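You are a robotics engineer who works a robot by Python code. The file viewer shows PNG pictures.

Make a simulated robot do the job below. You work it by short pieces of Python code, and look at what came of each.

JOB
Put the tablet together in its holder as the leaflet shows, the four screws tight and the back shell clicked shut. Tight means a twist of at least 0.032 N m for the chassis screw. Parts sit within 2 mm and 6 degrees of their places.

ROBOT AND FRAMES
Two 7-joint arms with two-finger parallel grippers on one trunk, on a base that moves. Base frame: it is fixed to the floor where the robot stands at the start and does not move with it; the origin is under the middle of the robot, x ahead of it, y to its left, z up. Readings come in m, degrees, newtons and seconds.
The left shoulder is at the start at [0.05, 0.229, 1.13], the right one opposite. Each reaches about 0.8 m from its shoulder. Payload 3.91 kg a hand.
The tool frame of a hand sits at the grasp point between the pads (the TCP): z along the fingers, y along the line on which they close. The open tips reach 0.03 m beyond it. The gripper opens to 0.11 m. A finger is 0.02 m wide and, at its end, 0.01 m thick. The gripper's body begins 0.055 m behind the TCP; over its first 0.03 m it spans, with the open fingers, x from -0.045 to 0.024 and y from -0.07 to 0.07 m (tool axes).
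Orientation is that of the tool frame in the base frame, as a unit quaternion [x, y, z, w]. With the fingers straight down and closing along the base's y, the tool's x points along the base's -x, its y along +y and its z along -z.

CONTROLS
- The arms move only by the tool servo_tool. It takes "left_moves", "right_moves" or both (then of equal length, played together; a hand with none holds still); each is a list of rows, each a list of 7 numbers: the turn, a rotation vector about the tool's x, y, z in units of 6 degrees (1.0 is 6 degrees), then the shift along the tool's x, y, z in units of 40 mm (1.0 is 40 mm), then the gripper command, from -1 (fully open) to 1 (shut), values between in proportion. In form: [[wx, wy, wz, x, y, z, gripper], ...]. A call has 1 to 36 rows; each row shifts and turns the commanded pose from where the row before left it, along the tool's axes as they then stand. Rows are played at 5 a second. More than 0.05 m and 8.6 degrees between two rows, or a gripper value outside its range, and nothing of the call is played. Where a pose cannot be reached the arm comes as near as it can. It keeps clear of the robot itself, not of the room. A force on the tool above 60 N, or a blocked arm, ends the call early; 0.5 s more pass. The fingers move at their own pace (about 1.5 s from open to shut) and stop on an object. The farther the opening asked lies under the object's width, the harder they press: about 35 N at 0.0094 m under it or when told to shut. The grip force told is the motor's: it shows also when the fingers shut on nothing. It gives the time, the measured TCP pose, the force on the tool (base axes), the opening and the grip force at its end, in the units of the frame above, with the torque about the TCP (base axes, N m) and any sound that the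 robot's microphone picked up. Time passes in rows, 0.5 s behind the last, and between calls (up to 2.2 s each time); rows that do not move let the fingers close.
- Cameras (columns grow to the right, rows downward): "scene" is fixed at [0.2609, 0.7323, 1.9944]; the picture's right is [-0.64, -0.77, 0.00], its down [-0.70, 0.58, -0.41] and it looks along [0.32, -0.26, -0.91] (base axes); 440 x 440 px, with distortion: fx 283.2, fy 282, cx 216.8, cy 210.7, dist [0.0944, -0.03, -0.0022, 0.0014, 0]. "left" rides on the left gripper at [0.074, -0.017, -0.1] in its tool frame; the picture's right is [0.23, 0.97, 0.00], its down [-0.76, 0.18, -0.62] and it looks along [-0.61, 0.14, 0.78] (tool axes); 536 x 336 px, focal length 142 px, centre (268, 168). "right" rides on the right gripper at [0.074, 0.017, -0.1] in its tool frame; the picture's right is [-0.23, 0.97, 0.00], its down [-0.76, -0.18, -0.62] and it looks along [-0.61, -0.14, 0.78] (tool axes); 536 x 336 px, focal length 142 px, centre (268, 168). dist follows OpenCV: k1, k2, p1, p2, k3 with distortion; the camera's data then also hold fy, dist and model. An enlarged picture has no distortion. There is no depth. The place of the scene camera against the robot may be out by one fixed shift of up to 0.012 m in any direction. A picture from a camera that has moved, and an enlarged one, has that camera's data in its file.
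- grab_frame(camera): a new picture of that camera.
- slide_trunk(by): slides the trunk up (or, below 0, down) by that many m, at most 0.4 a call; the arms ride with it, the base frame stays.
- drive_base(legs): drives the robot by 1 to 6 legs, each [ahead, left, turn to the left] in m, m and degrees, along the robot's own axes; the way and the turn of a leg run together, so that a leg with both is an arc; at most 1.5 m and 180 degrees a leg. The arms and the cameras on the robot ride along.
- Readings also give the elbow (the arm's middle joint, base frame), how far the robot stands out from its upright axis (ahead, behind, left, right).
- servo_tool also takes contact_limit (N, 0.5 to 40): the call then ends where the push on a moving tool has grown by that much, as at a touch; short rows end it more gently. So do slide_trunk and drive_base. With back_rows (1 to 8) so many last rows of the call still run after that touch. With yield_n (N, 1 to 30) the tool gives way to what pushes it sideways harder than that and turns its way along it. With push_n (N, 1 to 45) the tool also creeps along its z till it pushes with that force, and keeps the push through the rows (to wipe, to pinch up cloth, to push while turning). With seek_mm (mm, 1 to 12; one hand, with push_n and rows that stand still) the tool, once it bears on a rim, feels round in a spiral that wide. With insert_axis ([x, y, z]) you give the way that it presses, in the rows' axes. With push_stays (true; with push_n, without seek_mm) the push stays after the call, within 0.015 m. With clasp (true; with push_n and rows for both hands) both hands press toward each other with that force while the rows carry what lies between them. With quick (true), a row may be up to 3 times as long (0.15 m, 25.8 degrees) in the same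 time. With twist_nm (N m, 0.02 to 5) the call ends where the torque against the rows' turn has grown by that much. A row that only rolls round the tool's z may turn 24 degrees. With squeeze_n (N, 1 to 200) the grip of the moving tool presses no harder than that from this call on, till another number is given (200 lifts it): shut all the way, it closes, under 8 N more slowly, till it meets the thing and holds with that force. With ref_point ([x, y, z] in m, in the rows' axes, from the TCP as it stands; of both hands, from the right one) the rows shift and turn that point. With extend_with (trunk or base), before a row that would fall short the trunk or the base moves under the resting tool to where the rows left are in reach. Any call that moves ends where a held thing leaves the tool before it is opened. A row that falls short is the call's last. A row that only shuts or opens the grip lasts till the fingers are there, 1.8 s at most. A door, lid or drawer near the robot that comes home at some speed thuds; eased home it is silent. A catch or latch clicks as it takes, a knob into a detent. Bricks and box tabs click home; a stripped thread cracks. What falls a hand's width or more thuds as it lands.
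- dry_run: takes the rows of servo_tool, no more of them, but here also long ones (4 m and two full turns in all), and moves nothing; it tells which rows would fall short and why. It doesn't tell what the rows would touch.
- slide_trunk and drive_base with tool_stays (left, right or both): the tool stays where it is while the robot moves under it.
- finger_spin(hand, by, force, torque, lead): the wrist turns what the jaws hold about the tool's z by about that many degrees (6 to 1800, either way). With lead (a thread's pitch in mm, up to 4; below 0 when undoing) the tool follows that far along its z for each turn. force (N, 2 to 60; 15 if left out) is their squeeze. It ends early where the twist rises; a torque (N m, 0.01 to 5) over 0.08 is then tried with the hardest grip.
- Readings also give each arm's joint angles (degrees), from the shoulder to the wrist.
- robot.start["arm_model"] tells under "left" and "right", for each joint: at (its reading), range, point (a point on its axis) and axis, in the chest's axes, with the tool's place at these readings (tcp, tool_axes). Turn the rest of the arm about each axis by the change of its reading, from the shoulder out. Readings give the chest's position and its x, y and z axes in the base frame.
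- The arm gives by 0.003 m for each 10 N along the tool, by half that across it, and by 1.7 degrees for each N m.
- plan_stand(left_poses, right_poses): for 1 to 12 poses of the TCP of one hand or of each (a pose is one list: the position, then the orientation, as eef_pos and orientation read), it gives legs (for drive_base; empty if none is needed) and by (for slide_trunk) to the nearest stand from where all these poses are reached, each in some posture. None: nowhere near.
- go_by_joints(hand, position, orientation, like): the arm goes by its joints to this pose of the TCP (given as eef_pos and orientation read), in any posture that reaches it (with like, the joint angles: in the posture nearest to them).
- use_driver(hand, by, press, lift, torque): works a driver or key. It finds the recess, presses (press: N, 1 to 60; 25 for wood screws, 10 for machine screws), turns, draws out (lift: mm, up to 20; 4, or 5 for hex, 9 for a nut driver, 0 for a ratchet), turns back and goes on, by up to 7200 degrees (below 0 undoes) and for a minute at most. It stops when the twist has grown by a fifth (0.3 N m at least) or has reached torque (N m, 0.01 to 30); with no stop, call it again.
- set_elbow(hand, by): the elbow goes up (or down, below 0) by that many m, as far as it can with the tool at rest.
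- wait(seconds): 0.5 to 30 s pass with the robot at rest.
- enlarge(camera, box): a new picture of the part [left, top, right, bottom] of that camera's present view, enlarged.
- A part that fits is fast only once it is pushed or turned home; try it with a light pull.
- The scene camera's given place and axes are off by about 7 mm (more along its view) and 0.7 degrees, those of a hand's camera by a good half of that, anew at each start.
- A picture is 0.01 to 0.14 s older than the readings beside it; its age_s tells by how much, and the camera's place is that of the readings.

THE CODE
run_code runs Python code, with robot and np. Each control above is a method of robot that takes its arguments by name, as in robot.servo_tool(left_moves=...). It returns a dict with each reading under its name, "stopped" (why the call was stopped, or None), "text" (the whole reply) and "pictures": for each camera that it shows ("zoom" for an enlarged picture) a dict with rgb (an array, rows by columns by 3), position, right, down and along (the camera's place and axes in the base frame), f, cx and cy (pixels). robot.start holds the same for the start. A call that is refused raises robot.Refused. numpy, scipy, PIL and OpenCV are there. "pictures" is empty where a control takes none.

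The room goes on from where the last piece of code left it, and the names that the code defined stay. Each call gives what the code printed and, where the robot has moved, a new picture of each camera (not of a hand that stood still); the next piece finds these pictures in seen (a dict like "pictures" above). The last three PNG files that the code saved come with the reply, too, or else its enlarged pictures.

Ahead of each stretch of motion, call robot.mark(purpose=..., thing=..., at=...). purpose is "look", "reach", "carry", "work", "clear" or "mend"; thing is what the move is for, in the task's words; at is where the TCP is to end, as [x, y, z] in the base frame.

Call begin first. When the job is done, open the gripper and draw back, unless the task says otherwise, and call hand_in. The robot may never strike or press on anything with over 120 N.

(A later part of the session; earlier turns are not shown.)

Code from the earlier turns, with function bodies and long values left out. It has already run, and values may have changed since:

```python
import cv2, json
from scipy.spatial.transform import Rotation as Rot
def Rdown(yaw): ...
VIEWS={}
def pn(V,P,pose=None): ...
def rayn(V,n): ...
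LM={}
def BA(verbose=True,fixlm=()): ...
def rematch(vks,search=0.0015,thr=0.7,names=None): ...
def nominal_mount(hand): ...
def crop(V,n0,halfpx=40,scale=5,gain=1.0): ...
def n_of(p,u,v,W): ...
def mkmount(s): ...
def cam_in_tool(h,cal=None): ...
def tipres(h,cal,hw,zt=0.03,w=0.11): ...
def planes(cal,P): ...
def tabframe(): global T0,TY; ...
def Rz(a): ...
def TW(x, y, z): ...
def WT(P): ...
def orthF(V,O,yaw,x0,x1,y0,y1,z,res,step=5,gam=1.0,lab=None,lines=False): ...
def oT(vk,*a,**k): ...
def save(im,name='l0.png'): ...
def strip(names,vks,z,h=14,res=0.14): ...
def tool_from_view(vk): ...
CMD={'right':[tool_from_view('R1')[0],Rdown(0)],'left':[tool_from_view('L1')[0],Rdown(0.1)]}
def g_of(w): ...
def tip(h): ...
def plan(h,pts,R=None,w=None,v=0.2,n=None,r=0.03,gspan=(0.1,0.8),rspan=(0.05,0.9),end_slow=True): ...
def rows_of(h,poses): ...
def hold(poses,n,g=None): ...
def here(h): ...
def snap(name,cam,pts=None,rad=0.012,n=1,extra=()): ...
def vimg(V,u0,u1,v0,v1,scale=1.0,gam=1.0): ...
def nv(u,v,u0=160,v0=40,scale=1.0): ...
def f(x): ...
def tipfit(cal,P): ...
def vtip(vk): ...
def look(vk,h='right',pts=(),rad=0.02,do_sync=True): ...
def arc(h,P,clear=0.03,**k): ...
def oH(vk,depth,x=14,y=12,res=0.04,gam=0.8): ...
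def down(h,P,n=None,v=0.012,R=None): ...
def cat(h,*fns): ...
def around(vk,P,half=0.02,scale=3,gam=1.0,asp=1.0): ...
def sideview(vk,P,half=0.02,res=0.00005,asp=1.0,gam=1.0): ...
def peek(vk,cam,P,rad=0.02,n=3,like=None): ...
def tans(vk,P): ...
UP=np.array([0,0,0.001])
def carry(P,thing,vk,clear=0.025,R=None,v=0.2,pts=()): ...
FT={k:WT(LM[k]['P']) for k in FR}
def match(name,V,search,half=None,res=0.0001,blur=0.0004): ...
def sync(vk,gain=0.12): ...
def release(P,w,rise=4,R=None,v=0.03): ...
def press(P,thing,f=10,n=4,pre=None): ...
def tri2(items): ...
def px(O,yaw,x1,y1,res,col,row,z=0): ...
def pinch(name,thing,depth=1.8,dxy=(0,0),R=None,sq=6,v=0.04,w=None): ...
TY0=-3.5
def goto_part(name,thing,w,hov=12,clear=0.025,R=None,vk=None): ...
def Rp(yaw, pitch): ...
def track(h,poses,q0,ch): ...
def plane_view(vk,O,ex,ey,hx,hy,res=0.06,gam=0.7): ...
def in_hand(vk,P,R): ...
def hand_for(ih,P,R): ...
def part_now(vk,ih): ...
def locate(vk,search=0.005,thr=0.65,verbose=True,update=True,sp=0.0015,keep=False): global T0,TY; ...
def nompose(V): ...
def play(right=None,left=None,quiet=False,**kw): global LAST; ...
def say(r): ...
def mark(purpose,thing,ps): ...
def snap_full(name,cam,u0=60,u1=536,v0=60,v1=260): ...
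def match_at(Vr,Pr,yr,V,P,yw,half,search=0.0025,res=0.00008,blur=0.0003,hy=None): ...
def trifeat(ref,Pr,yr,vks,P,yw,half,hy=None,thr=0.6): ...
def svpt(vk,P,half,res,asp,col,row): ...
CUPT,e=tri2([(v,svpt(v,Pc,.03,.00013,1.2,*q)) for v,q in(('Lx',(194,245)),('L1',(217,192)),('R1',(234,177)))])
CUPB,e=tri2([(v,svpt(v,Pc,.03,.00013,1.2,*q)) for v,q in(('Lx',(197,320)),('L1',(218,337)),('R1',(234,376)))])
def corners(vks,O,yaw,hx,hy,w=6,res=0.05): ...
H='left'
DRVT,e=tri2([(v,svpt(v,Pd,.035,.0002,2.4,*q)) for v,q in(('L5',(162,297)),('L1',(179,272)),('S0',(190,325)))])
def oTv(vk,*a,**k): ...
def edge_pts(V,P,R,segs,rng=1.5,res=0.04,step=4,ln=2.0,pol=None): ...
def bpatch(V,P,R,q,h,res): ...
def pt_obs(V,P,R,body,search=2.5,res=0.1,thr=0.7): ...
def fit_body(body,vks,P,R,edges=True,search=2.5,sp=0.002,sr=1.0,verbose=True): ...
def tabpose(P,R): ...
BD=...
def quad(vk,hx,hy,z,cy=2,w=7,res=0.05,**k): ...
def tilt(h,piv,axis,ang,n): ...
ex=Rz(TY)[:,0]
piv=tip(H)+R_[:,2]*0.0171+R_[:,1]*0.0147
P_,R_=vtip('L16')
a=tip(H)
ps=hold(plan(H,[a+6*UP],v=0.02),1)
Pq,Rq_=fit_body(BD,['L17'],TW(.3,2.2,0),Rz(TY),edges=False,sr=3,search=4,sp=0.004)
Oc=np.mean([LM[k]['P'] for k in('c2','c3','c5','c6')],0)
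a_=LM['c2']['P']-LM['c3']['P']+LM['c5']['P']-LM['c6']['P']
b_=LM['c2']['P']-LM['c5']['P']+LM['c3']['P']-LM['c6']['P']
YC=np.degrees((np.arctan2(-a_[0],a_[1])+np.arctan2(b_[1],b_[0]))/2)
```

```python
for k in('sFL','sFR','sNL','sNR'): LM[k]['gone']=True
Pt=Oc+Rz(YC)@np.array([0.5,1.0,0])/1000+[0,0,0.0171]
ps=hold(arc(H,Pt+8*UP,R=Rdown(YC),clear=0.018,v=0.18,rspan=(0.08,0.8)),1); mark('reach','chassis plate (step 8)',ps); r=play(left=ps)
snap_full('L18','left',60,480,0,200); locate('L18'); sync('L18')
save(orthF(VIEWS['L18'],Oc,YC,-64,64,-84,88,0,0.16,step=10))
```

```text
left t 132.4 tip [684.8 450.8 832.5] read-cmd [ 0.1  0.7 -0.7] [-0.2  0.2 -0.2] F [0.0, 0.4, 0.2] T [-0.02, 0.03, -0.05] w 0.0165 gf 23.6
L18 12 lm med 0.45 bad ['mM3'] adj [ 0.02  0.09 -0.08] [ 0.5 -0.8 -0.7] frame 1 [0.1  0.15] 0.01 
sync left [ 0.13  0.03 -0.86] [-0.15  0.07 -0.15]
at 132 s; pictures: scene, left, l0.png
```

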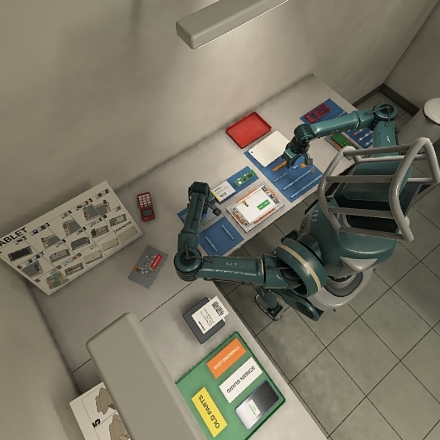

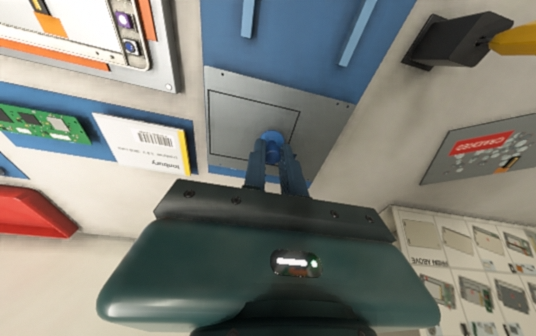

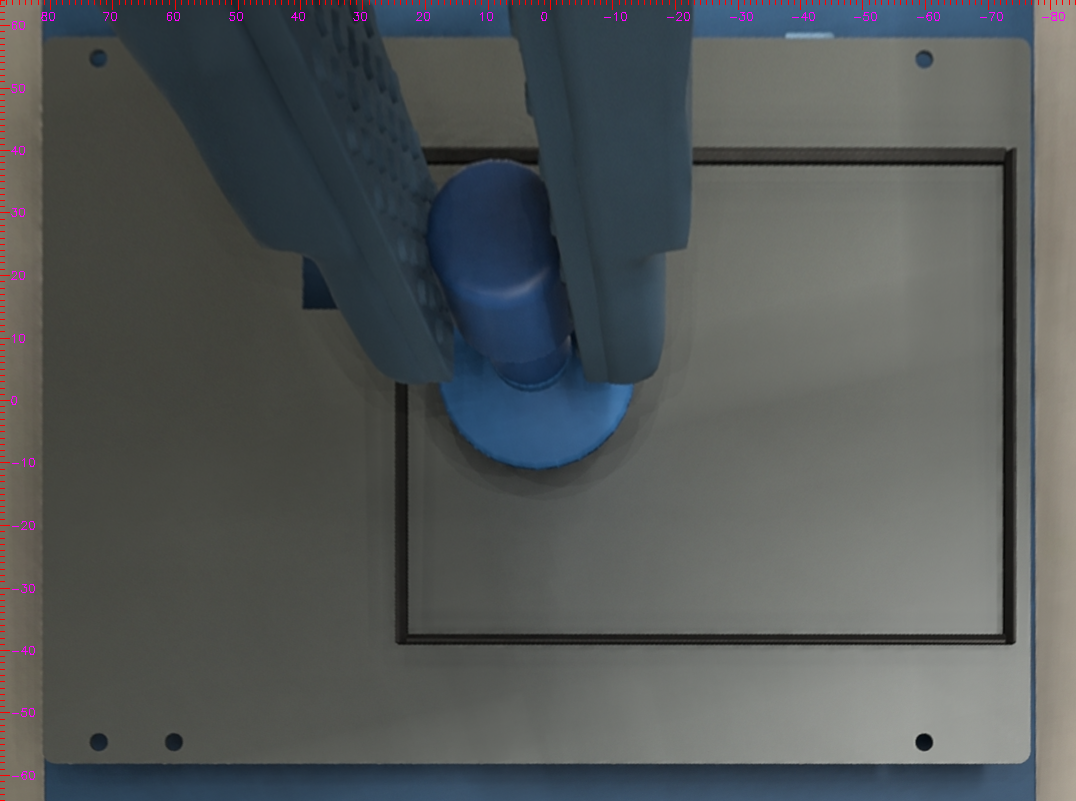

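```python
def stick(Pt,R,thing,lift=8,over=2.6):
    ps=cat(H,lambda:plan(H,[Pt+0.5*UP],R=R,v=0.03),lambda:hold(down(H,Pt-over*UP,n=2),3))
    mark('work',thing,ps); r=play(left=ps) if H=='left' else play(ps)
    ps=hold(plan(H,[Pt+lift*UP],v=0.03),1); return play(left=ps) if H=='left' else play(ps)
r=stick(Pt,Rdown(YC),'suction lifter on the chassis plate')
for k in('c1','c2','c3','c4','c5','c6'): LM[k]['gone']=True
snap_full('L19','left',20,480,0,200); locate('L19'); sync('L19')
BC=dict(ref='L18',pose=(Oc.copy(),Rz(YC)),pts=[(54.65,72.2,0),(54.65,-60.1,0),(-54.65,72.2,0),(-54.65,60.1,0),(-54.65,-60.1,0),(15,39.3,0)],h=2.6,
  segs=[(58,78,58,70,0),(58,-28,58,-74,0),(55,81,-55,81,0),(55,-76.8,-55,-76.8,0)])
Pq,Rq_=fit_body(BC,['L19'],Oc+8*UP,Rz(YC),edges=False); IH=in_hand('L19',Pq,Rq_); print(IH[0]*1000)
# new frame landmarks
new={'fcard':(4.7,91.3,2.3,.005),'forange':(-23.6,91.1,2.4,.004),'fpurple':(27.6,90.8,2.2,.003),'fjack':(-44.3,88.7,2.7,.003),'fspkA':(40.2,-87,2.8,.0055),'fspkB':(-39.8,-87.2,2.8,.0055),'fmotor':(15,-87,1.95,.004),'fnotch':(-9.5,-97.5,1.72,.005),'fnotchL':(-44,101.5,1.72,.003)}
for k,(x,y,z,hf) in new.items():
    if 'spk' in k: x+=-5 if x>0 else 5
    vs=['L11','L10','L16','L17','R37b','R37','R35','R38','R38b','L4']
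    P,e,v=trifeat('L11',TW(x,y,z),TY,vs,TW(x,y,z),TY,hf)
    print(k,WT(P).round(2),e,v)
    if len(v)>=4: LM[k]=dict(ref='L11',n=pn(VIEWS['L11'],TW(x,y,z)),P=P,half=hf,sd=0); FT[k]=WT(P)
save(np.zeros((8,8,3),np.uint8))
```

```text
left t 133.8 tip [684.8 450.8 821.9] read-cmd [ 0.2 -0.4  3.6] [-0.2  0.1 -0.2] F [-0.8, 0.2, 4.1] T [0.05, 0.02, 0.01] w 0.0165 gf 24.1
left t 134.7 tip [684.8 450.8 832.5] read-cmd [ 0.  -1.3 -0.2] [-0.2  0.2 -0.2] F [-0.3, -0.1, -0.6] T [0.0, -0.01, 0.03] w 0.0165 gf 23.5
L19 7 lm med 0.58 bad [] adj [-0.07 -0.01 -0.07] [-0.3  0.2 -1.4] frame 1 [0.17 0.14] -0.01 
sync left [ 0.88 -0.68 -0.97] [-0.22  0.08 -0.14]
fit [(6, 0)] med 0.17 moved [ 0.59 -0.86 -1.  ] [-0.08  0.07  0.02] sd [0.03 0.05 0.08] [0.1  0.07 0.03]
[ 0.75044277 -1.1342051  17.14434544]
fcard [ 4.68 91.27  2.26] [0.04, 0.03, 0.11, 0.11, 0.1, 0.1, 0.09, 0.17] ['L11', 'L10', 'L16', 'L17', 'R37b', 'R37', 'R35', 'L4']
forange [-23.6   91.11   2.37] [0.01, 0.06, 0.08, 0.09, 0.06, 0.06, 0.09, 0.14] ['L11', 'L10', 'L16', 'L17', 'R37b', 'R37', 'R35', 'L4']
fpurple [27.72 90.86  2.21] [0.04, 0.06, 0.11, 0.11, 0.09, 0.08, 0.09, 0.13] ['L11', 'L10', 'L16', 'L17', 'R37b', 'R37', 'R35', 'L4']
fjack [-44.2   88.96   2.79] [0.04, 0.12, 0.08, 0.08, 0.11, 0.11, 0.07, 0.32] ['L11', 'L10', 'L16', 'L17', 'R37b', 'R37', 'R35', 'L4']
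fspkA [ 35.34 -87.09   2.69] [0.05, 0.03, 0.05, 0.06, 0.1, 0.14, 0.24] ['L11', 'L10', 'L16', 'L17', 'R38', 'R38b', 'L4']
fspkB [-34.72 -87.25   2.79] [0.09, 0.09, 0.04, 0.04, 0.04, 0.22, 0.16, 0.2, 0.12] ['L11', 'L10', 'L16', 'L17', 'R37', 'R35', 'R38', 'R38b', 'L4']
fmotor [ 15.17 -87.08   1.77] [0.03, 0.02, 0.02, 0.01, 0.04, 0.08, 0.15] ['L11', 'L10', 'L16', 'L17', 'R38', 'R38b', 'L4']
fnotch [ -9.27 -97.85   1.2 ] [0.01, 0.01, 0.01, 0.0] ['L11', 'L10', 'L16', 'L17']
fnotchL [-43.83 101.9    1.39] [0.06, 0.12, 0.07, 0.09, 0.02, 0.02, 0.13] ['L11', 'L10', 'L16', 'L17', 'R37b', 'R37', 'R35']
at 135 s; pictures: scene, l0.png
```

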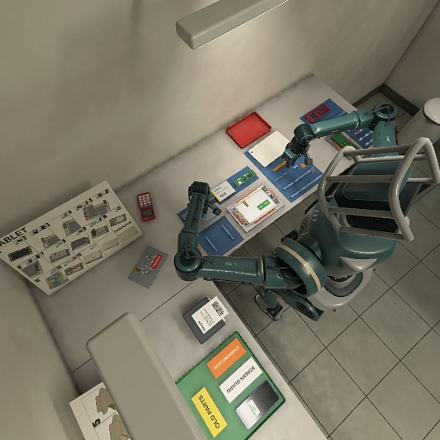

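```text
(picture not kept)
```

```python
Pt,Rt=hand_for(IH,TW(0,0,9),Rz(TY))
ps=hold(arc(H,Pt,R=Rt,clear=0.016,v=0.14),1); mark('carry','chassis plate (step 8)',ps); r=play(left=ps)
snap_full('L20','left',60,480,0,200); locate('L20'); sync('L20')
Pq,Rq_=fit_body(BC,['L20'],*part_now('L20',IH),edges=False); print(tabpose(Pq,Rq_),tabpose(*part_now('L20',IH)))
pin=lambda v,sx,z: oTv(v,sx*54.7-5,sx*54.7+5,67.2,77.2,z,0.04,step=2)
save(np.vstack([np.hstack([pin(v,sx,z) for v in('L11','R35') for z in(0,4)]) for sx in(1,-1)])); print(tans('L11',TW(54.7,72,0)),tans('L11',TW(-54.7,72,0)))
```

```text
left t 138.0 tip [569.5 233.5 837.2] read-cmd [-1.5  1.   1.2] [-0.1  0.1 -0.3] F [0.0, 0.1, -0.3] T [0.0, 0.02, 0.0] w 0.0165 gf 24.0
L20 23 lm med 0.68 bad ['o4', 'o8'] adj [-0.04  0.   -0.1 ] [-0.8 -0.3  0.7] frame 8 [-0.04 -0.01] 0.01 updated
sync left [-0.97  0.76  1.42] [-0.08  0.03 -0.19]
fit [(4, 0)] med 0.12 moved [-0.01 -0.04 -0.01] [0.03 0.   0.01] sd [0.04 0.12 0.11] [0.46 0.35 0.08]
(array([-0.99,  0.65, 10.41]), array([-0.05,  0.03, -0.19])) (array([-0.98,  0.69, 10.42]), array([-0.08,  0.02, -0.21]))
[0.86 0.6 ] [0.15 0.6 ]
at 138 s; pictures: scene, left, l0.png
```

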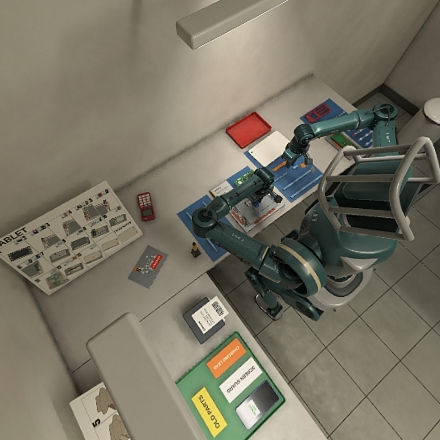

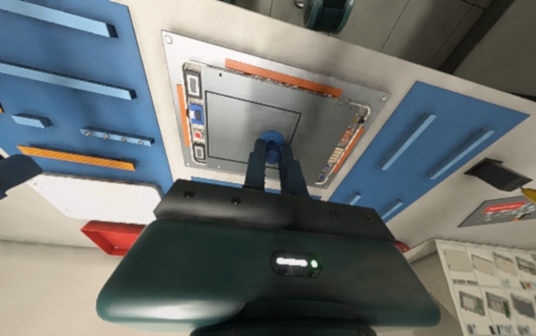

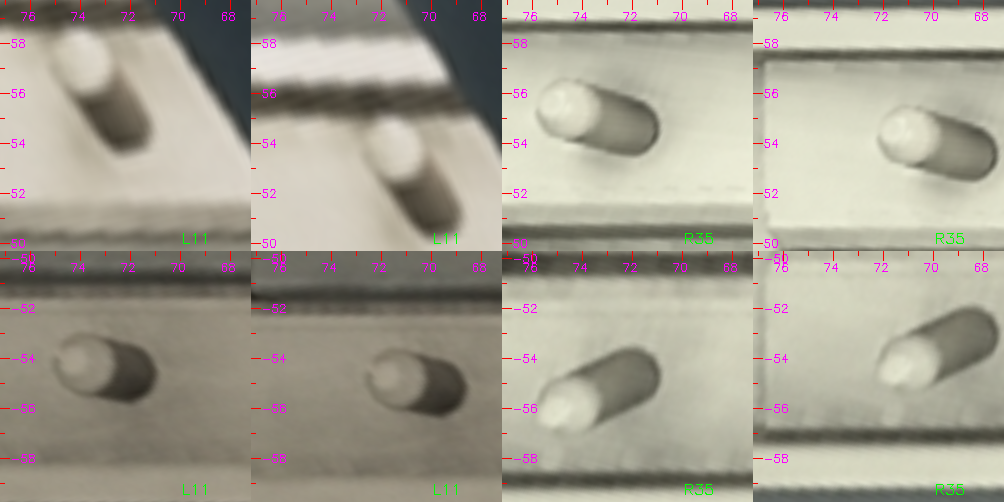

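```python
def body_to(body,IH,P,R,vk,v=0.02,via=None,n_hold=1,fit=True,snapargs=(60,480,0,200),gainR=0.5,**kw):
    Pt,Rt=hand_for(IH,P,R)
    ps=hold(plan(H,([Pt+via*UP] if via else [])+[Pt],R=Rt,v=v,r=0.003),n_hold)
    r=play(left=ps,**kw) if H=='left' else play(ps,**kw)
    snap_full(vk,H,*snapargs); locate(vk); sync(vk,gainR)
    Pq,Rq_=part_now(vk,IH)
    if fit: Pq,Rq_=fit_body(body,[vk],Pq,Rq_,edges=False,sp=0.0007,sr=0.4)
    print(' body',*tabpose(Pq,Rq_)); return r,Pq,Rq_
sync('L20',0.5)
r,Pq,Rq_=body_to(BC,IH,TW(-0.2,0.1,5.6),Rz(TY),'L21')
save(np.hstack([oTv('L21',sx*54.7-6,sx*54.7+6,56,78,WT(Pq)[2],0.05,step=2) for sx in(1,-1)]))
```

```text
sync left [0. 0. 0.] [-0.07  0.02 -0.17]
left t 138.8 tip [569.3 233.6 833.8] read-cmd [ 0.4 -0.5  0.2] [-0.1 -0.   0.4] F [0.8, -0.7, -1.1] T [0.0, 0.01, 0.0] w 0.0165 gf 23.2
L21 25 lm med 0.73 bad ['o4', 'o8'] adj [-0.03 -0.07  0.02] [-1.6 -2.2 -1.6] frame 9 [ 0.04 -0.03] -0.0 updated
sync left [ 0.58 -0.14  0.08] [-0.07  0.05  0.29]
fit [(4, 0)] med 0.3 moved [-0.04  0.11  0.28] [-0.36  0.08 -0.05] sd [0.04 0.09 0.21] [0.31 0.14 0.06]
 body [0.3  0.1  5.95] [-0.45  0.1   0.25]
at 139 s; pictures: scene, left, l0.png
```

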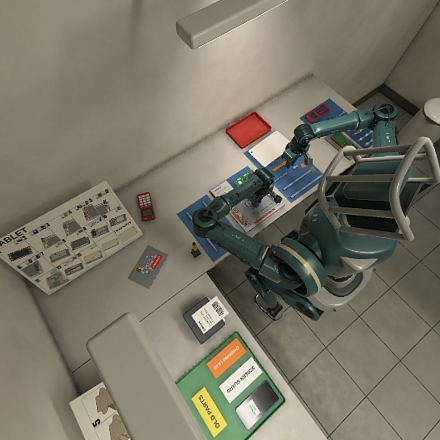

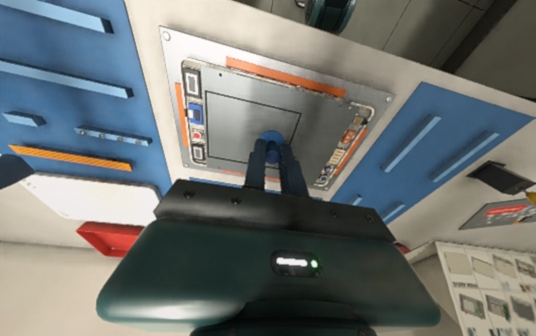

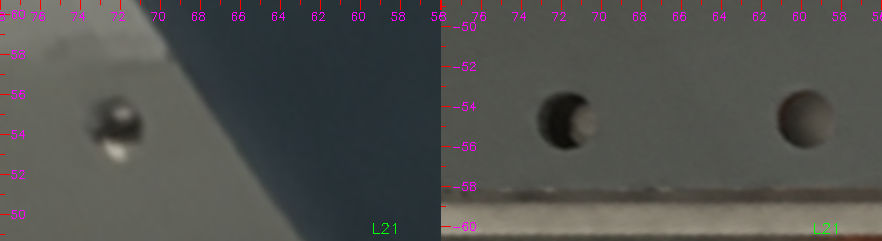

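```python
r,Pq,Rq_=body_to(BC,IH,TW(0.1,0.2,0.5),Rz(TY),'L22',v=0.008,n_hold=3)
save(np.hstack([oTv('L22',sx*54.7-6,sx*54.7+6,56,78,1.0,0.05,step=2) for sx in(1,-1)]+[oTv('L22',sx*54.7-6,sx*54.7+6,-68,-54,1.0,0.05,step=2) for sx in(1,-1)]))
```

```text
left t 140.6 tip [569.6 233.7 828.7] read-cmd [-0.9 -1.1 -0.1] [-0.1 -0.   0.4] F [-0.2, 0.6, 0.4] T [0.01, -0.02, -0.05] w 0.0165 gf 23.4
L22 26 lm med 0.8 bad ['hNL', 'o4', 'o8'] adj [ 0.03  0.   -0.05] [ 0.1  0.3 -1.4] frame 12 [-0.06 -0.17] 0.05 updated
sync left [-0.09 -0.56  0.27] [-0.04  0.03  0.28]
fit [(2, 0)] med 0.02 moved [-0.04  0.19 -0.12] [ 0.02 -0.04 -0.19] sd [0.04 0.1  0.36] [0.38 0.36 0.07]
 body [ 0.04 -0.03  0.65] [-0.01 -0.01  0.04]
at 141 s; pictures: scene, left, l0.png
```

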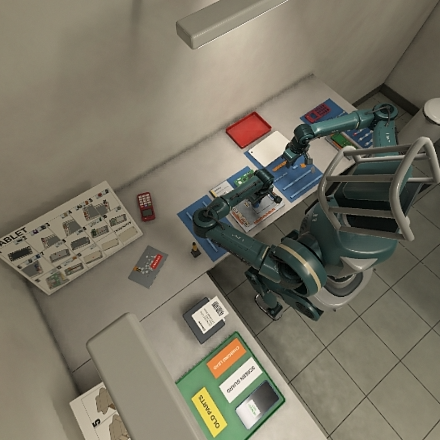

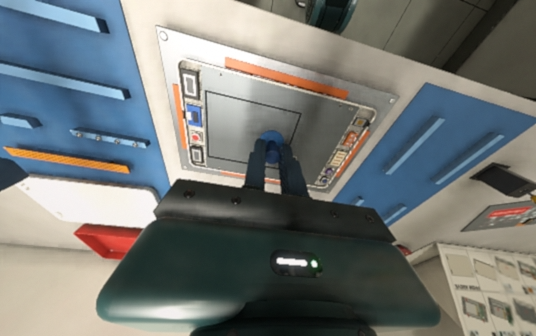

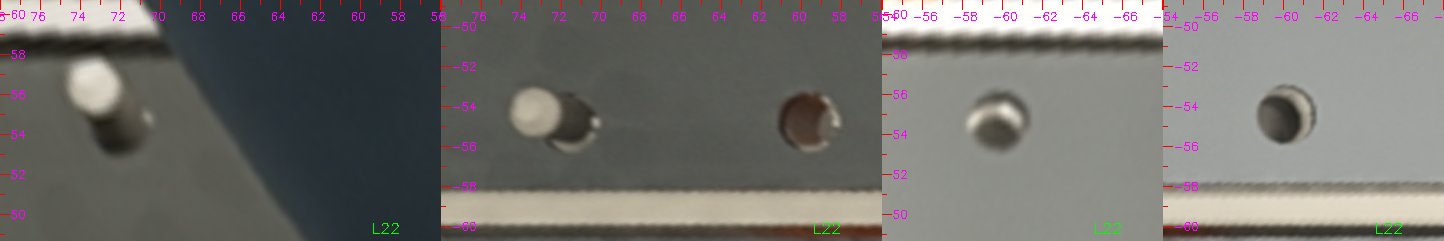

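```python
def peel(thing,press=3.2,ang=22,side=1,lift=7,axis=None,n=9):
    a=tip(H); axis=Rz(TY)[:,0] if axis is None else axis
    def t():
        R_=CMD[H][1]; d=np.cross([0,0,1.],axis)*side; piv=tip(H)+R_[:,2]*0.0171+d*0.0147; return tilt(H,piv,axis,-ang*side,n)
    ps=cat(H,lambda:hold(down(H,a-press*UP,n=2),1),t,lambda:plan(H,[tip(H)+lift*UP],n=3))
    mark('clear',thing,ps); return play(left=ps) if H=='left' else play(ps)
r=peel('suction lifter off the chassis plate')
snap_full('L23','left',60,480,0,220); locate('L23'); sync('L23')
Pq,Rq_=fit_body(BC,['L23'],TW(0,0,.8),Rz(TY),edges=False); print(tabpose(Pq,Rq_))
# battery and board, from stored views
Ob=np.array([0.729,0.2995,0.8105])
for v in('L5','L18','L19','S0','R1'): print(v,tans(v,Ob))
save(np.hstack([orthF(VIEWS[v],Ob,TY0,-46,46,-56,56,0,0.2,step=10,lab=v) for v in('L19','S0','R1')]),'l0.png')
```

```text
left t 143.9 tip [569.9 240.5 837.1] read-cmd [-0.4  1.4 -1.3] [ 0.3 -0.1  0.2] F [0.4, -0.1, 0.6] T [0.02, 0.0, 0.02] w 0.0165 gf 23.1
L23 31 lm med 0.52 bad ['hFR', 'hNL', 'o4'] adj [-0.01  0.01 -0.1 ] [ 0.2 -1.  -0.5] frame 12 [0.05 0.13] -0.03 updated
sync left [-0.28  0.9  -0.59] [ 0.31 -0.12  0.12]
fit [(2, 0)] med 0.0 moved [ 0.11 -0.1   0.03] [-0.02 -0.02  0.08] sd [0.18 0.16 1.13] [0.89 0.93 0.16]
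(array([ 0.12, -0.09,  0.83]), array([-0.02, -0.02,  0.08]))
L5 [ 0.42 -1.1 ]
L18 [ 0.83 -0.8 ]
L19 [ 0.83 -0.8 ]
S0 [ 0.42 -0.35]
R1 [0.47 0.42]
at 144 s; pictures: scene, left, l0.png
```

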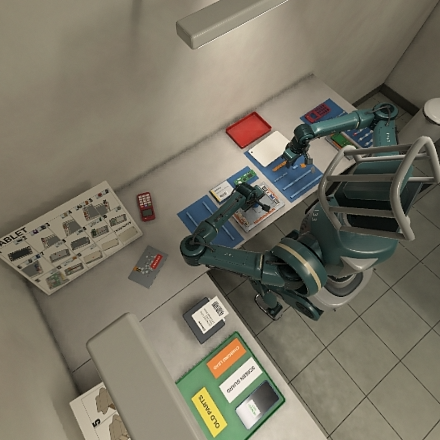

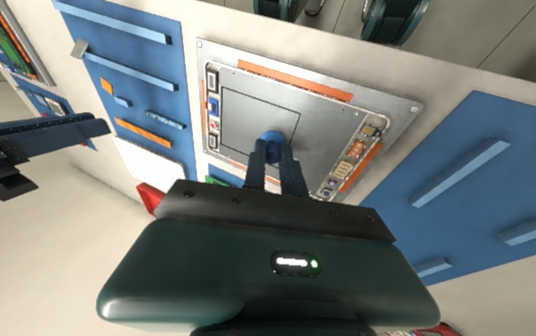

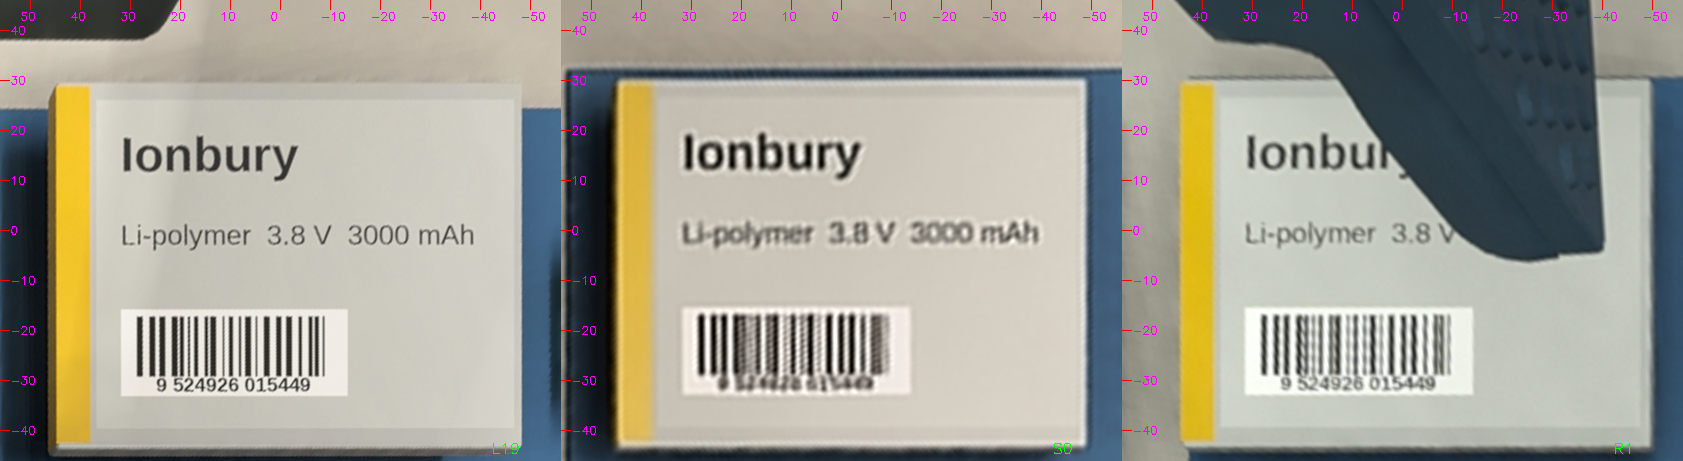

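```python
for k in('hFL','hFR','hNL','hNR'): LM[k]['gone']=True
BAT=Ob+Rz(TY0)@np.array([-6.25,-2.3,-0.7])/1000
Pt=BAT+Rz(TY0)@np.array([0.7,0,0])/1000+[0,0,0.0171]
ps=hold(arc(H,Pt+8*UP,R=Rdown(TY0),clear=0.012,v=0.16,rspan=(0.08,0.8)),1); mark('reach','battery (step 9)',ps); r=play(left=ps)
snap_full('L24','left',20,480,0,200); locate('L24'); sync('L24')
A,e,v=trifeat('L24',BAT+Rz(TY0)@np.array([-18,15,0])/1000,TY0,['L24','L19','R1','S0','L5'],BAT+Rz(TY0)@np.array([-18,15,0])/1000,TY0,0.008); print((A-BAT)@Rz(TY0)*1000,e,v)
save(orthF(VIEWS['L24'],BAT,TY0,-42,42,-52,52,0,0.12,step=10),'l0.png')
save(oT('L24',-45,66,-84,86,0.9,0.16,step=10),'l1.png')
```

```text
left t 146.3 tip [723.3 297.5 834.9] read-cmd [-0.2 -2.2  0.5] [-0.2  0.  -0.3] F [-0.3, 0.4, -0.3] T [-0.01, -0.01, -0.01] w 0.0165 gf 24.0
L24 12 lm med 0.78 bad ['o5'] adj [-0.04  0.08  0.03] [-0.3  0.2  0.4] frame 0 [0. 0.] 0.0 
sync left [ 0.59 -1.37  0.05] [-0.21  0.07 -0.38]
[-18.10878765  14.91014932   0.2653088 ] [0.04, 0.09, 0.07, 0.11, 0.06] ['L24', 'L19', 'R1', 'S0', 'L5']
at 146 s; pictures: scene, left, l0.png, l1.png
```

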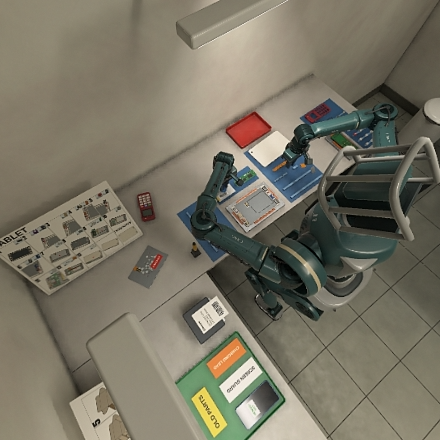

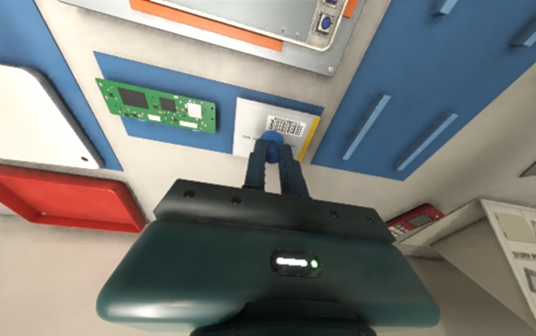

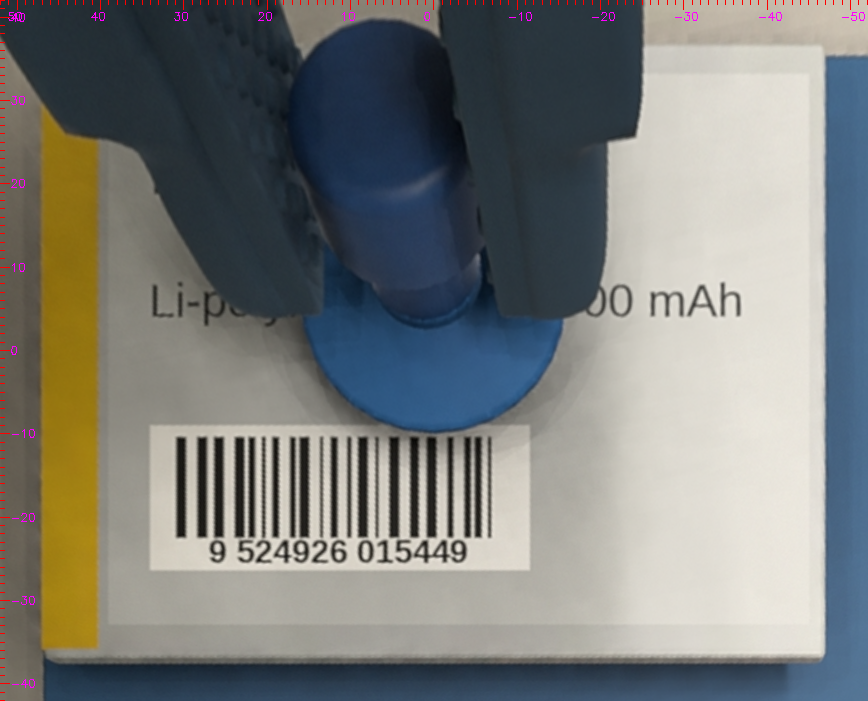

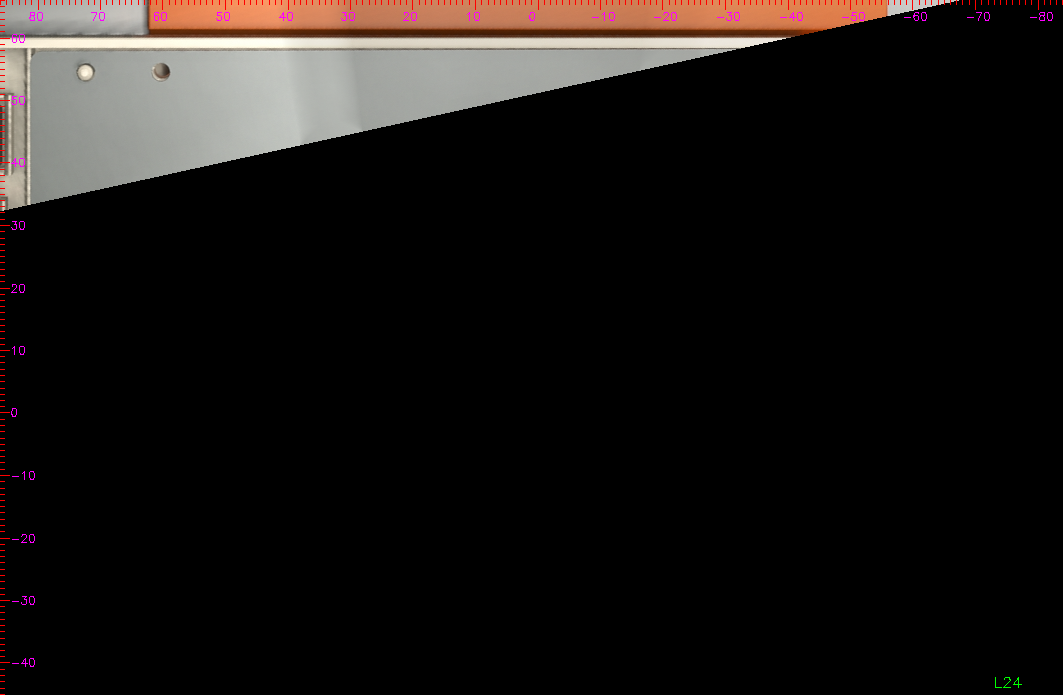

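```python
BAT2=BAT+Rz(TY0)@np.array([-0.2,-0.08,0.25])/1000
BB=dict(ref='L24',pose=(BAT2,Rz(TY0)),pts=[(-26.2,33.8,0),(-26.2,-11.4,0),(-9,33.8,0),(6,-34,0),(-24,22,0),(-24,0,0),(-35.5,40.2,0),(6,-25,0)],h=3)
Pt=BAT2+Rz(TY0)@np.array([0.7,-0.5,0])/1000+[0,0,0.0171]
r=stick(Pt,Rdown(TY0),'suction lifter on the battery',over=2.8)
snap_full('L25','left',20,480,0,200); locate('L25'); sync('L25')
Pq,Rq_=fit_body(BB,['L25'],BAT2+8*UP,Rz(TY0),edges=False,sr=0.4); IH=in_hand('L25',Pq,Rq_); print(IH[0]*1000)
assert abs(IH[0][2]-0.0171)<0.0015
Pt,Rt=hand_for(IH,TW(0,-25,11),Rz(TY))
ps=hold(arc(H,Pt,R=Rt,clear=0.014,v=0.14),1); mark('carry','battery (step 9)',ps); r=play(left=ps)
snap_full('L26','left',60,480,0,200); locate('L26'); sync('L26',0.3)
Pq,Rq_=fit_body(BB,['L26'],*part_now('L26',IH),edges=False,sr=0.4); print(tabpose(Pq,Rq_))
save(oT('L26',-45,50,-84,32,0.9,0.13,step=10),'l1.png')
```

```text
left t 147.8 tip [723.1 297.  824.4] read-cmd [-1.3  0.   3.5] [-0.2  0.  -0.3] F [-0.2, 0.3, 4.3] T [0.02, 0.01, 0.02] w 0.0165 gf 23.6
left t 148.7 tip [723.1 297.  835.2] read-cmd [-1.   0.6  1.5] [-0.2  0.  -0.3] F [-1.2, 0.3, -0.5] T [0.0, -0.03, 0.0] w 0.0165 gf 23.8
L25 12 lm med 0.78 bad ['o5'] adj [-0.05  0.04 -0.05] [-0.  -1.2 -0.6] frame 0 [0. 0.] 0.0 
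sync left [-0.35  0.02  0.5 ] [-0.2   0.1  -0.35]
fit [(7, 0)] med 0.14 moved [-0.5  -0.09  0.55] [0.03 0.04 0.04] sd [0.06 0.04 0.15] [0.24 0.31 0.09]
[ 0.81260026  0.44153195 17.04667715]
left t 151.4 tip [568.  206.9 839.1] read-cmd [ 0.1 -0.9  0.6] [0.  0.1 0. ] F [0.2, -0.2, -0.7] T [-0.01, 0.01, 0.02] w 0.0165 gf 23.7
L26 26 lm med 0.79 bad ['mL4', 'o8'] adj [-0.05 -0.07 -0.05] [-0.  -0.1 -0.9] frame 9 [-0.08 -0.17] 0.02 updated
sync left [ 0.2  -0.52 -0.09] [ 0.02 -0.11 -0.03]
fit [(7, 0)] med 0.24 moved [ 0.09 -0.01 -0.15] [-0.04 -0.08 -0.1 ] sd [0.07 0.04 0.16] [0.24 0.31 0.09]
(array([  0.41, -25.33,  10.76]), array([-0.01, -0.19, -0.15]))
at 151 s; pictures: scene, left, l1.png
```

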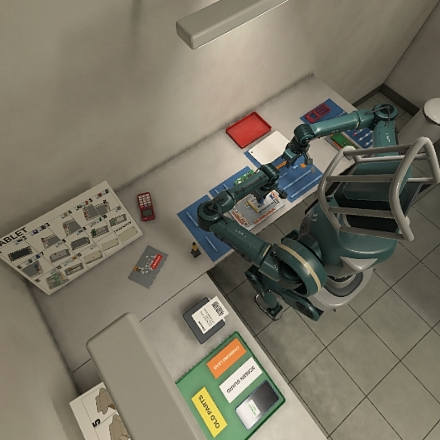

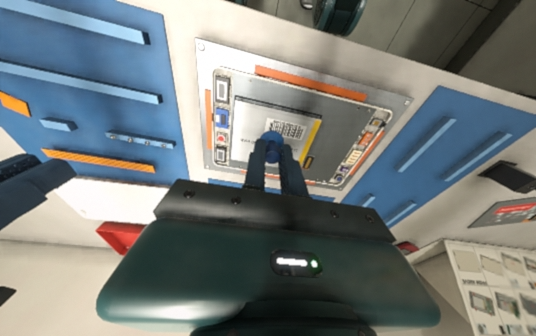

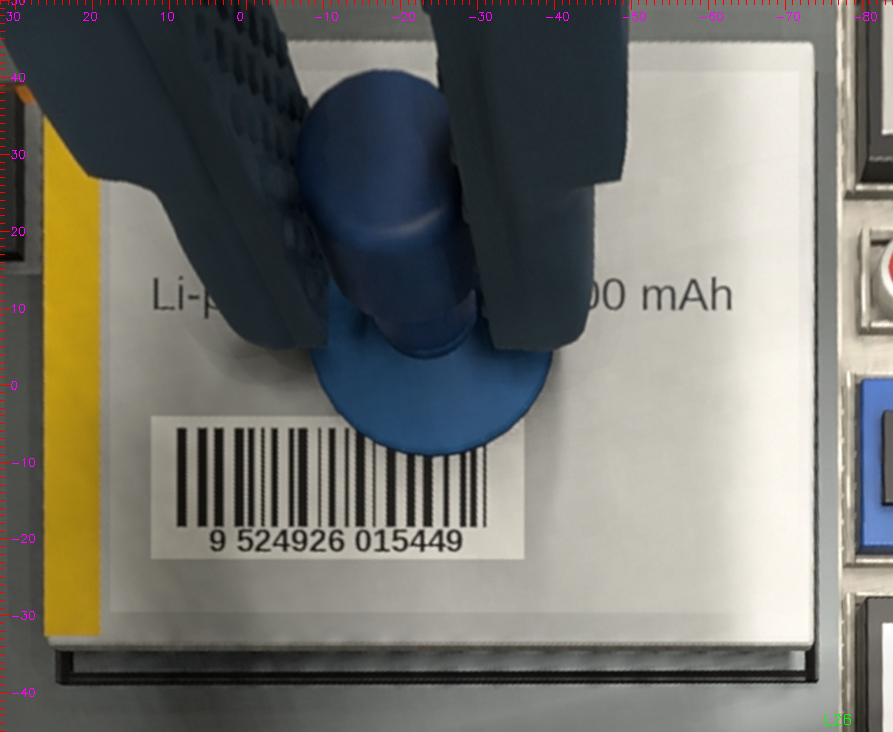

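```python
r,Pq,Rq_=body_to(BB,IH,TW(0.05,-25.2,4.2),Rz(TY),'L27',v=0.012,via=3.5,n_hold=3,gainR=0.2)
save(quad('L27',37,47,2.5,cy=-25.1))
```

```text
left t 153.1 tip [567.9 206.5 832.3] read-cmd [-1.6 -0.7  0.2] [0.  0.1 0. ] F [-0.1, 0.7, -0.6] T [-0.03, -0.02, 0.0] w 0.0165 gf 23.9
L27 26 lm med 0.7 bad ['mL4', 'o8'] adj [-0.02 -0.05 -0.03] [-1.2 -0.6  0.2] frame 9 [ 0. -0.] -0.01 updated
sync left [0.06 0.36 0.15] [ 0.01 -0.1  -0.06]
fit [(7, 0)] med 0.17 moved [ 0.09 -0.01 -0.16] [-0.09 -0.12 -0.07] sd [0.07 0.04 0.17] [0.25 0.32 0.1 ]
 body [  0.21 -24.84   4.19] [-0.06 -0.22 -0.13]
at 153 s; pictures: scene, left, l0.png
```

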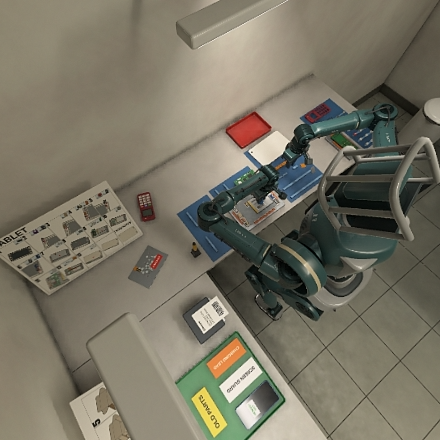

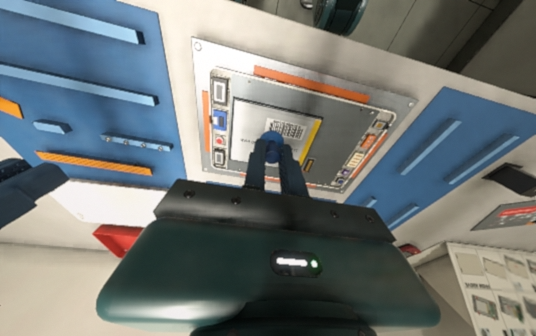

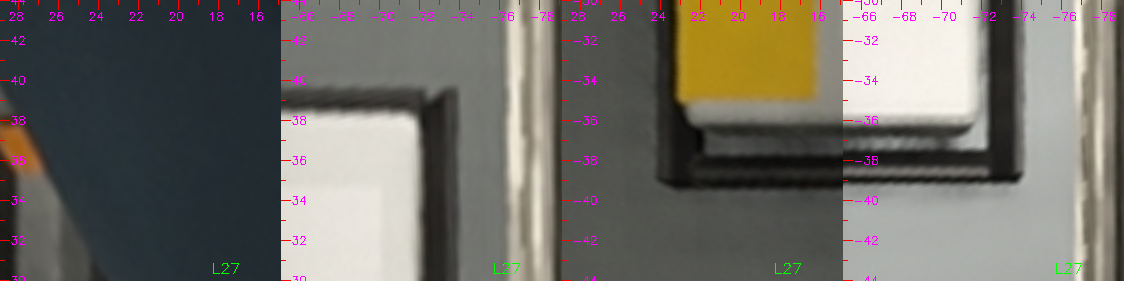

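```python
a=tip(H); ps=hold(down(H,a-5.0*UP,n=3),3); mark('work','battery (step 9)',ps); r=play(left=ps)
snap_full('L28','left',60,480,0,200); locate('L28'); Pq,Rq_=fit_body(BB,['L28'],*part_now('L28',IH),edges=False,sr=0.4); print(tabpose(Pq,Rq_))
ps=cat(H,lambda:tilt(H,tip(H)-17.1*UP+Rz(TY)[:,1]*0.0147,Rz(TY)[:,0],-22,9),lambda:plan(H,[tip(H)+8.5*UP],n=3))
mark('clear','suction lifter off the battery',ps); r=play(left=ps)
snap_full('L29','left',60,480,0,220); locate('L29'); sync('L29')
Pq,Rq_=fit_body(BB,['L29'],TW(0,-25,4),Rz(TY),edges=False); print(tabpose(Pq,Rq_))
Obd=np.array([0.6975,0.1695,0.8075])
print(tans('L24',Obd),tans('R1',Obd),tans('R38',Obd))
save(np.vstack([orthF(VIEWS[v],Obd,TY0,-24,24,-64,64,0,0.1,step=10,lab=v) for v in('L24','R1')]),'l0.png')
```

```text
left t 154.4 tip [568.  206.9 827.5] read-cmd [-1.7 -1.   4.9] [ 0.  -0.2  0. ] F [-0.4, 0.9, 11.3] T [0.01, -0.02, -0.02] w 0.0165 gf 23.4
L28 26 lm med 0.68 bad ['mL4', 'o6', 'o8'] adj [ 0.02 -0.11 -0.07] [-0.8 -0.3 -0.6] frame 9 [ 0.   -0.01] -0.01 updated
fit [(7, 0)] med 0.21 moved [ 0.12 -0.   -0.19] [-0.04 -0.02 -0.09] sd [0.08 0.04 0.18] [0.25 0.32 0.1 ]
(array([  0.31, -24.88,   4.07]), array([-0.12, -0.37, -0.14]))
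left t 157.1 tip [568.4 214.4 840.3] read-cmd [-0.6  0.3 -0.2] [ 0.1 -0.1 -0. ] F [0.0, 0.5, 0.0] T [0.0, 0.0, -0.03] w 0.0165 gf 23.1
L29 27 lm med 0.56 bad ['o4', 'o8'] adj [-0.05  0.01 -0.02] [-0.6  0.1  0.6] frame 9 [0.05 0.15] -0.02 updated
sync left [-0.32  1.26  0.15] [ 0.02 -0.01 -0.11]
fit [(7, 0)] med 0.21 moved [0.15 0.42 0.3 ] [-0.03 -0.11  0.02] sd [0.13 0.1  0.38] [0.43 0.47 0.1 ]
(array([  0.12, -24.57,   4.3 ]), array([-0.02, -0.11,  0.02]))
[ 0.36 -0.65] [0.41 0.06] [0.81 0.8 ]
at 157 s; pictures: scene, left, l0.png
```

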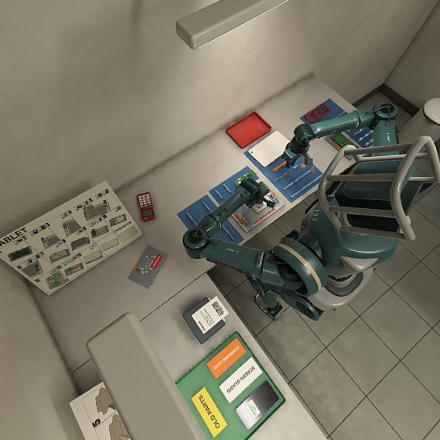

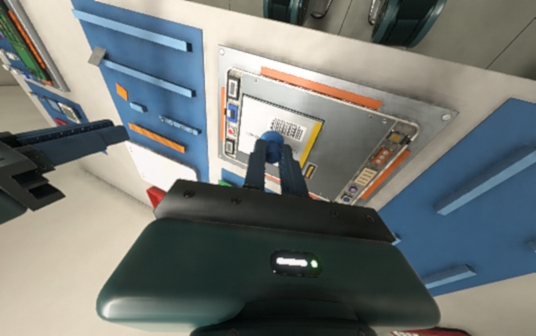

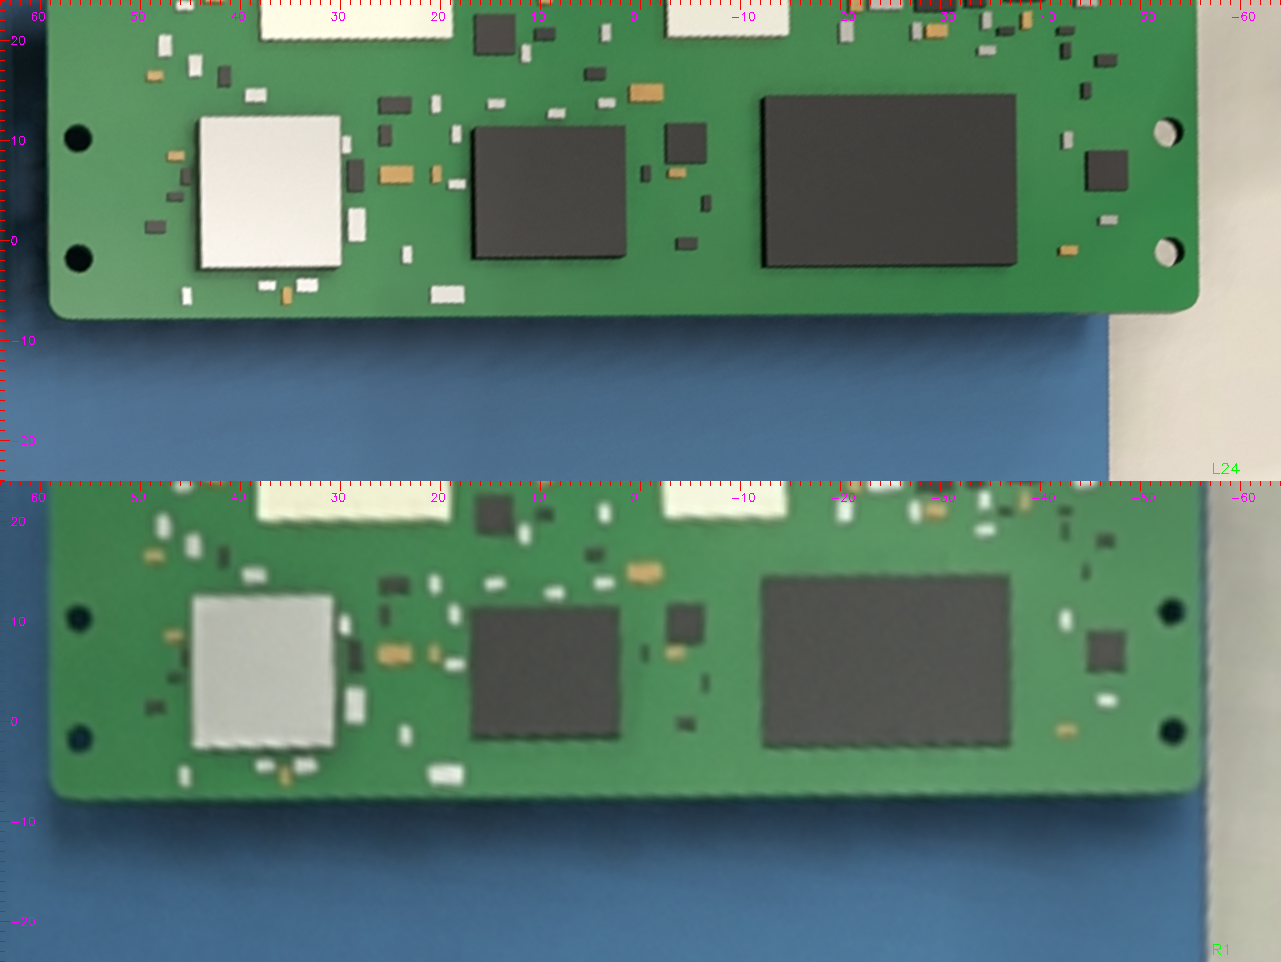

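```python
HOME=np.array([CUPT[0]+0.0005,CUPT[1],0.7946+0.0171])
a=tip(H)
ps=hold(plan(H,[a+[0,0.01,0.025],[0.69,0.50,0.868],HOME+[0,0,0.045],HOME+0.8*UP],R=Rdown(TY0),r=0.04,v=0.2,rspan=(0.03,0.5)),1)
mark('carry','suction lifter back to its place',ps); r=play(left=ps)
peek('Lx','left',CUPB,0.02); save(around('Lx',CUPB+[0,0,.01],0.025,1.5))
```

```text
left t 160.8 tip [710.5 594.1 812.5] read-cmd [-0.1 -0.7 -0.2] [ 0.2  0.1 -0.1] F [1.0, 0.7, -0.4] T [0.03, 0.0, 0.02] w 0.0165 gf 23.3
at 161 s; pictures: scene, left, l0.png
```

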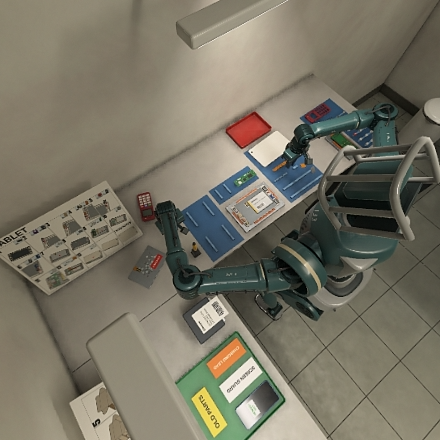

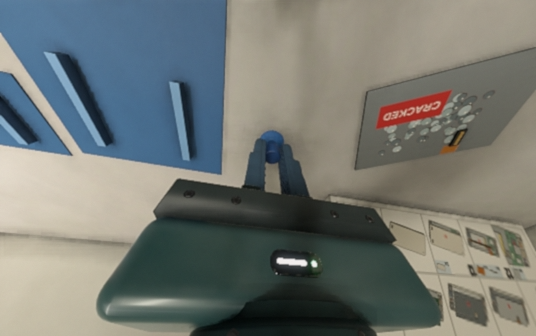

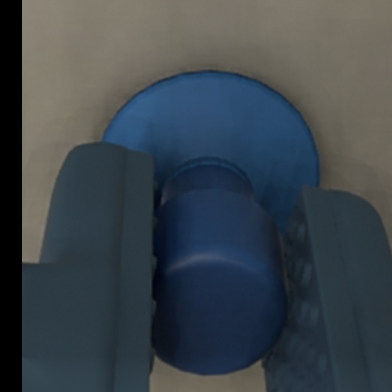

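```python
Pd=np.array([DRVT[0],DRVT[1],0.875])
print([(v,tans(v,Pd)) for v in('L8','L18','L9')])
save(np.hstack([sideview(v,Pd,0.018,0.00012,4.2) for v in('L8',)]+[np.pad(np.vstack([orthF(VIEWS[v],np.r_[DRVT[:2],z],0,-12,12,-12,12,0,0.06,step=4,lab=f'{v} {z}') for z in(0.921,0.917,0.846)]),((0,1260-1203),(0,0),(0,0))) for v in('L5','L1','S0')]))
```

```text
[('L8', array([0.9 , 1.45])), ('L18', array([-0.44,  1.55])), ('L9', array([0.91, 1.49]))]
at 161 s; pictures: l0.png
```

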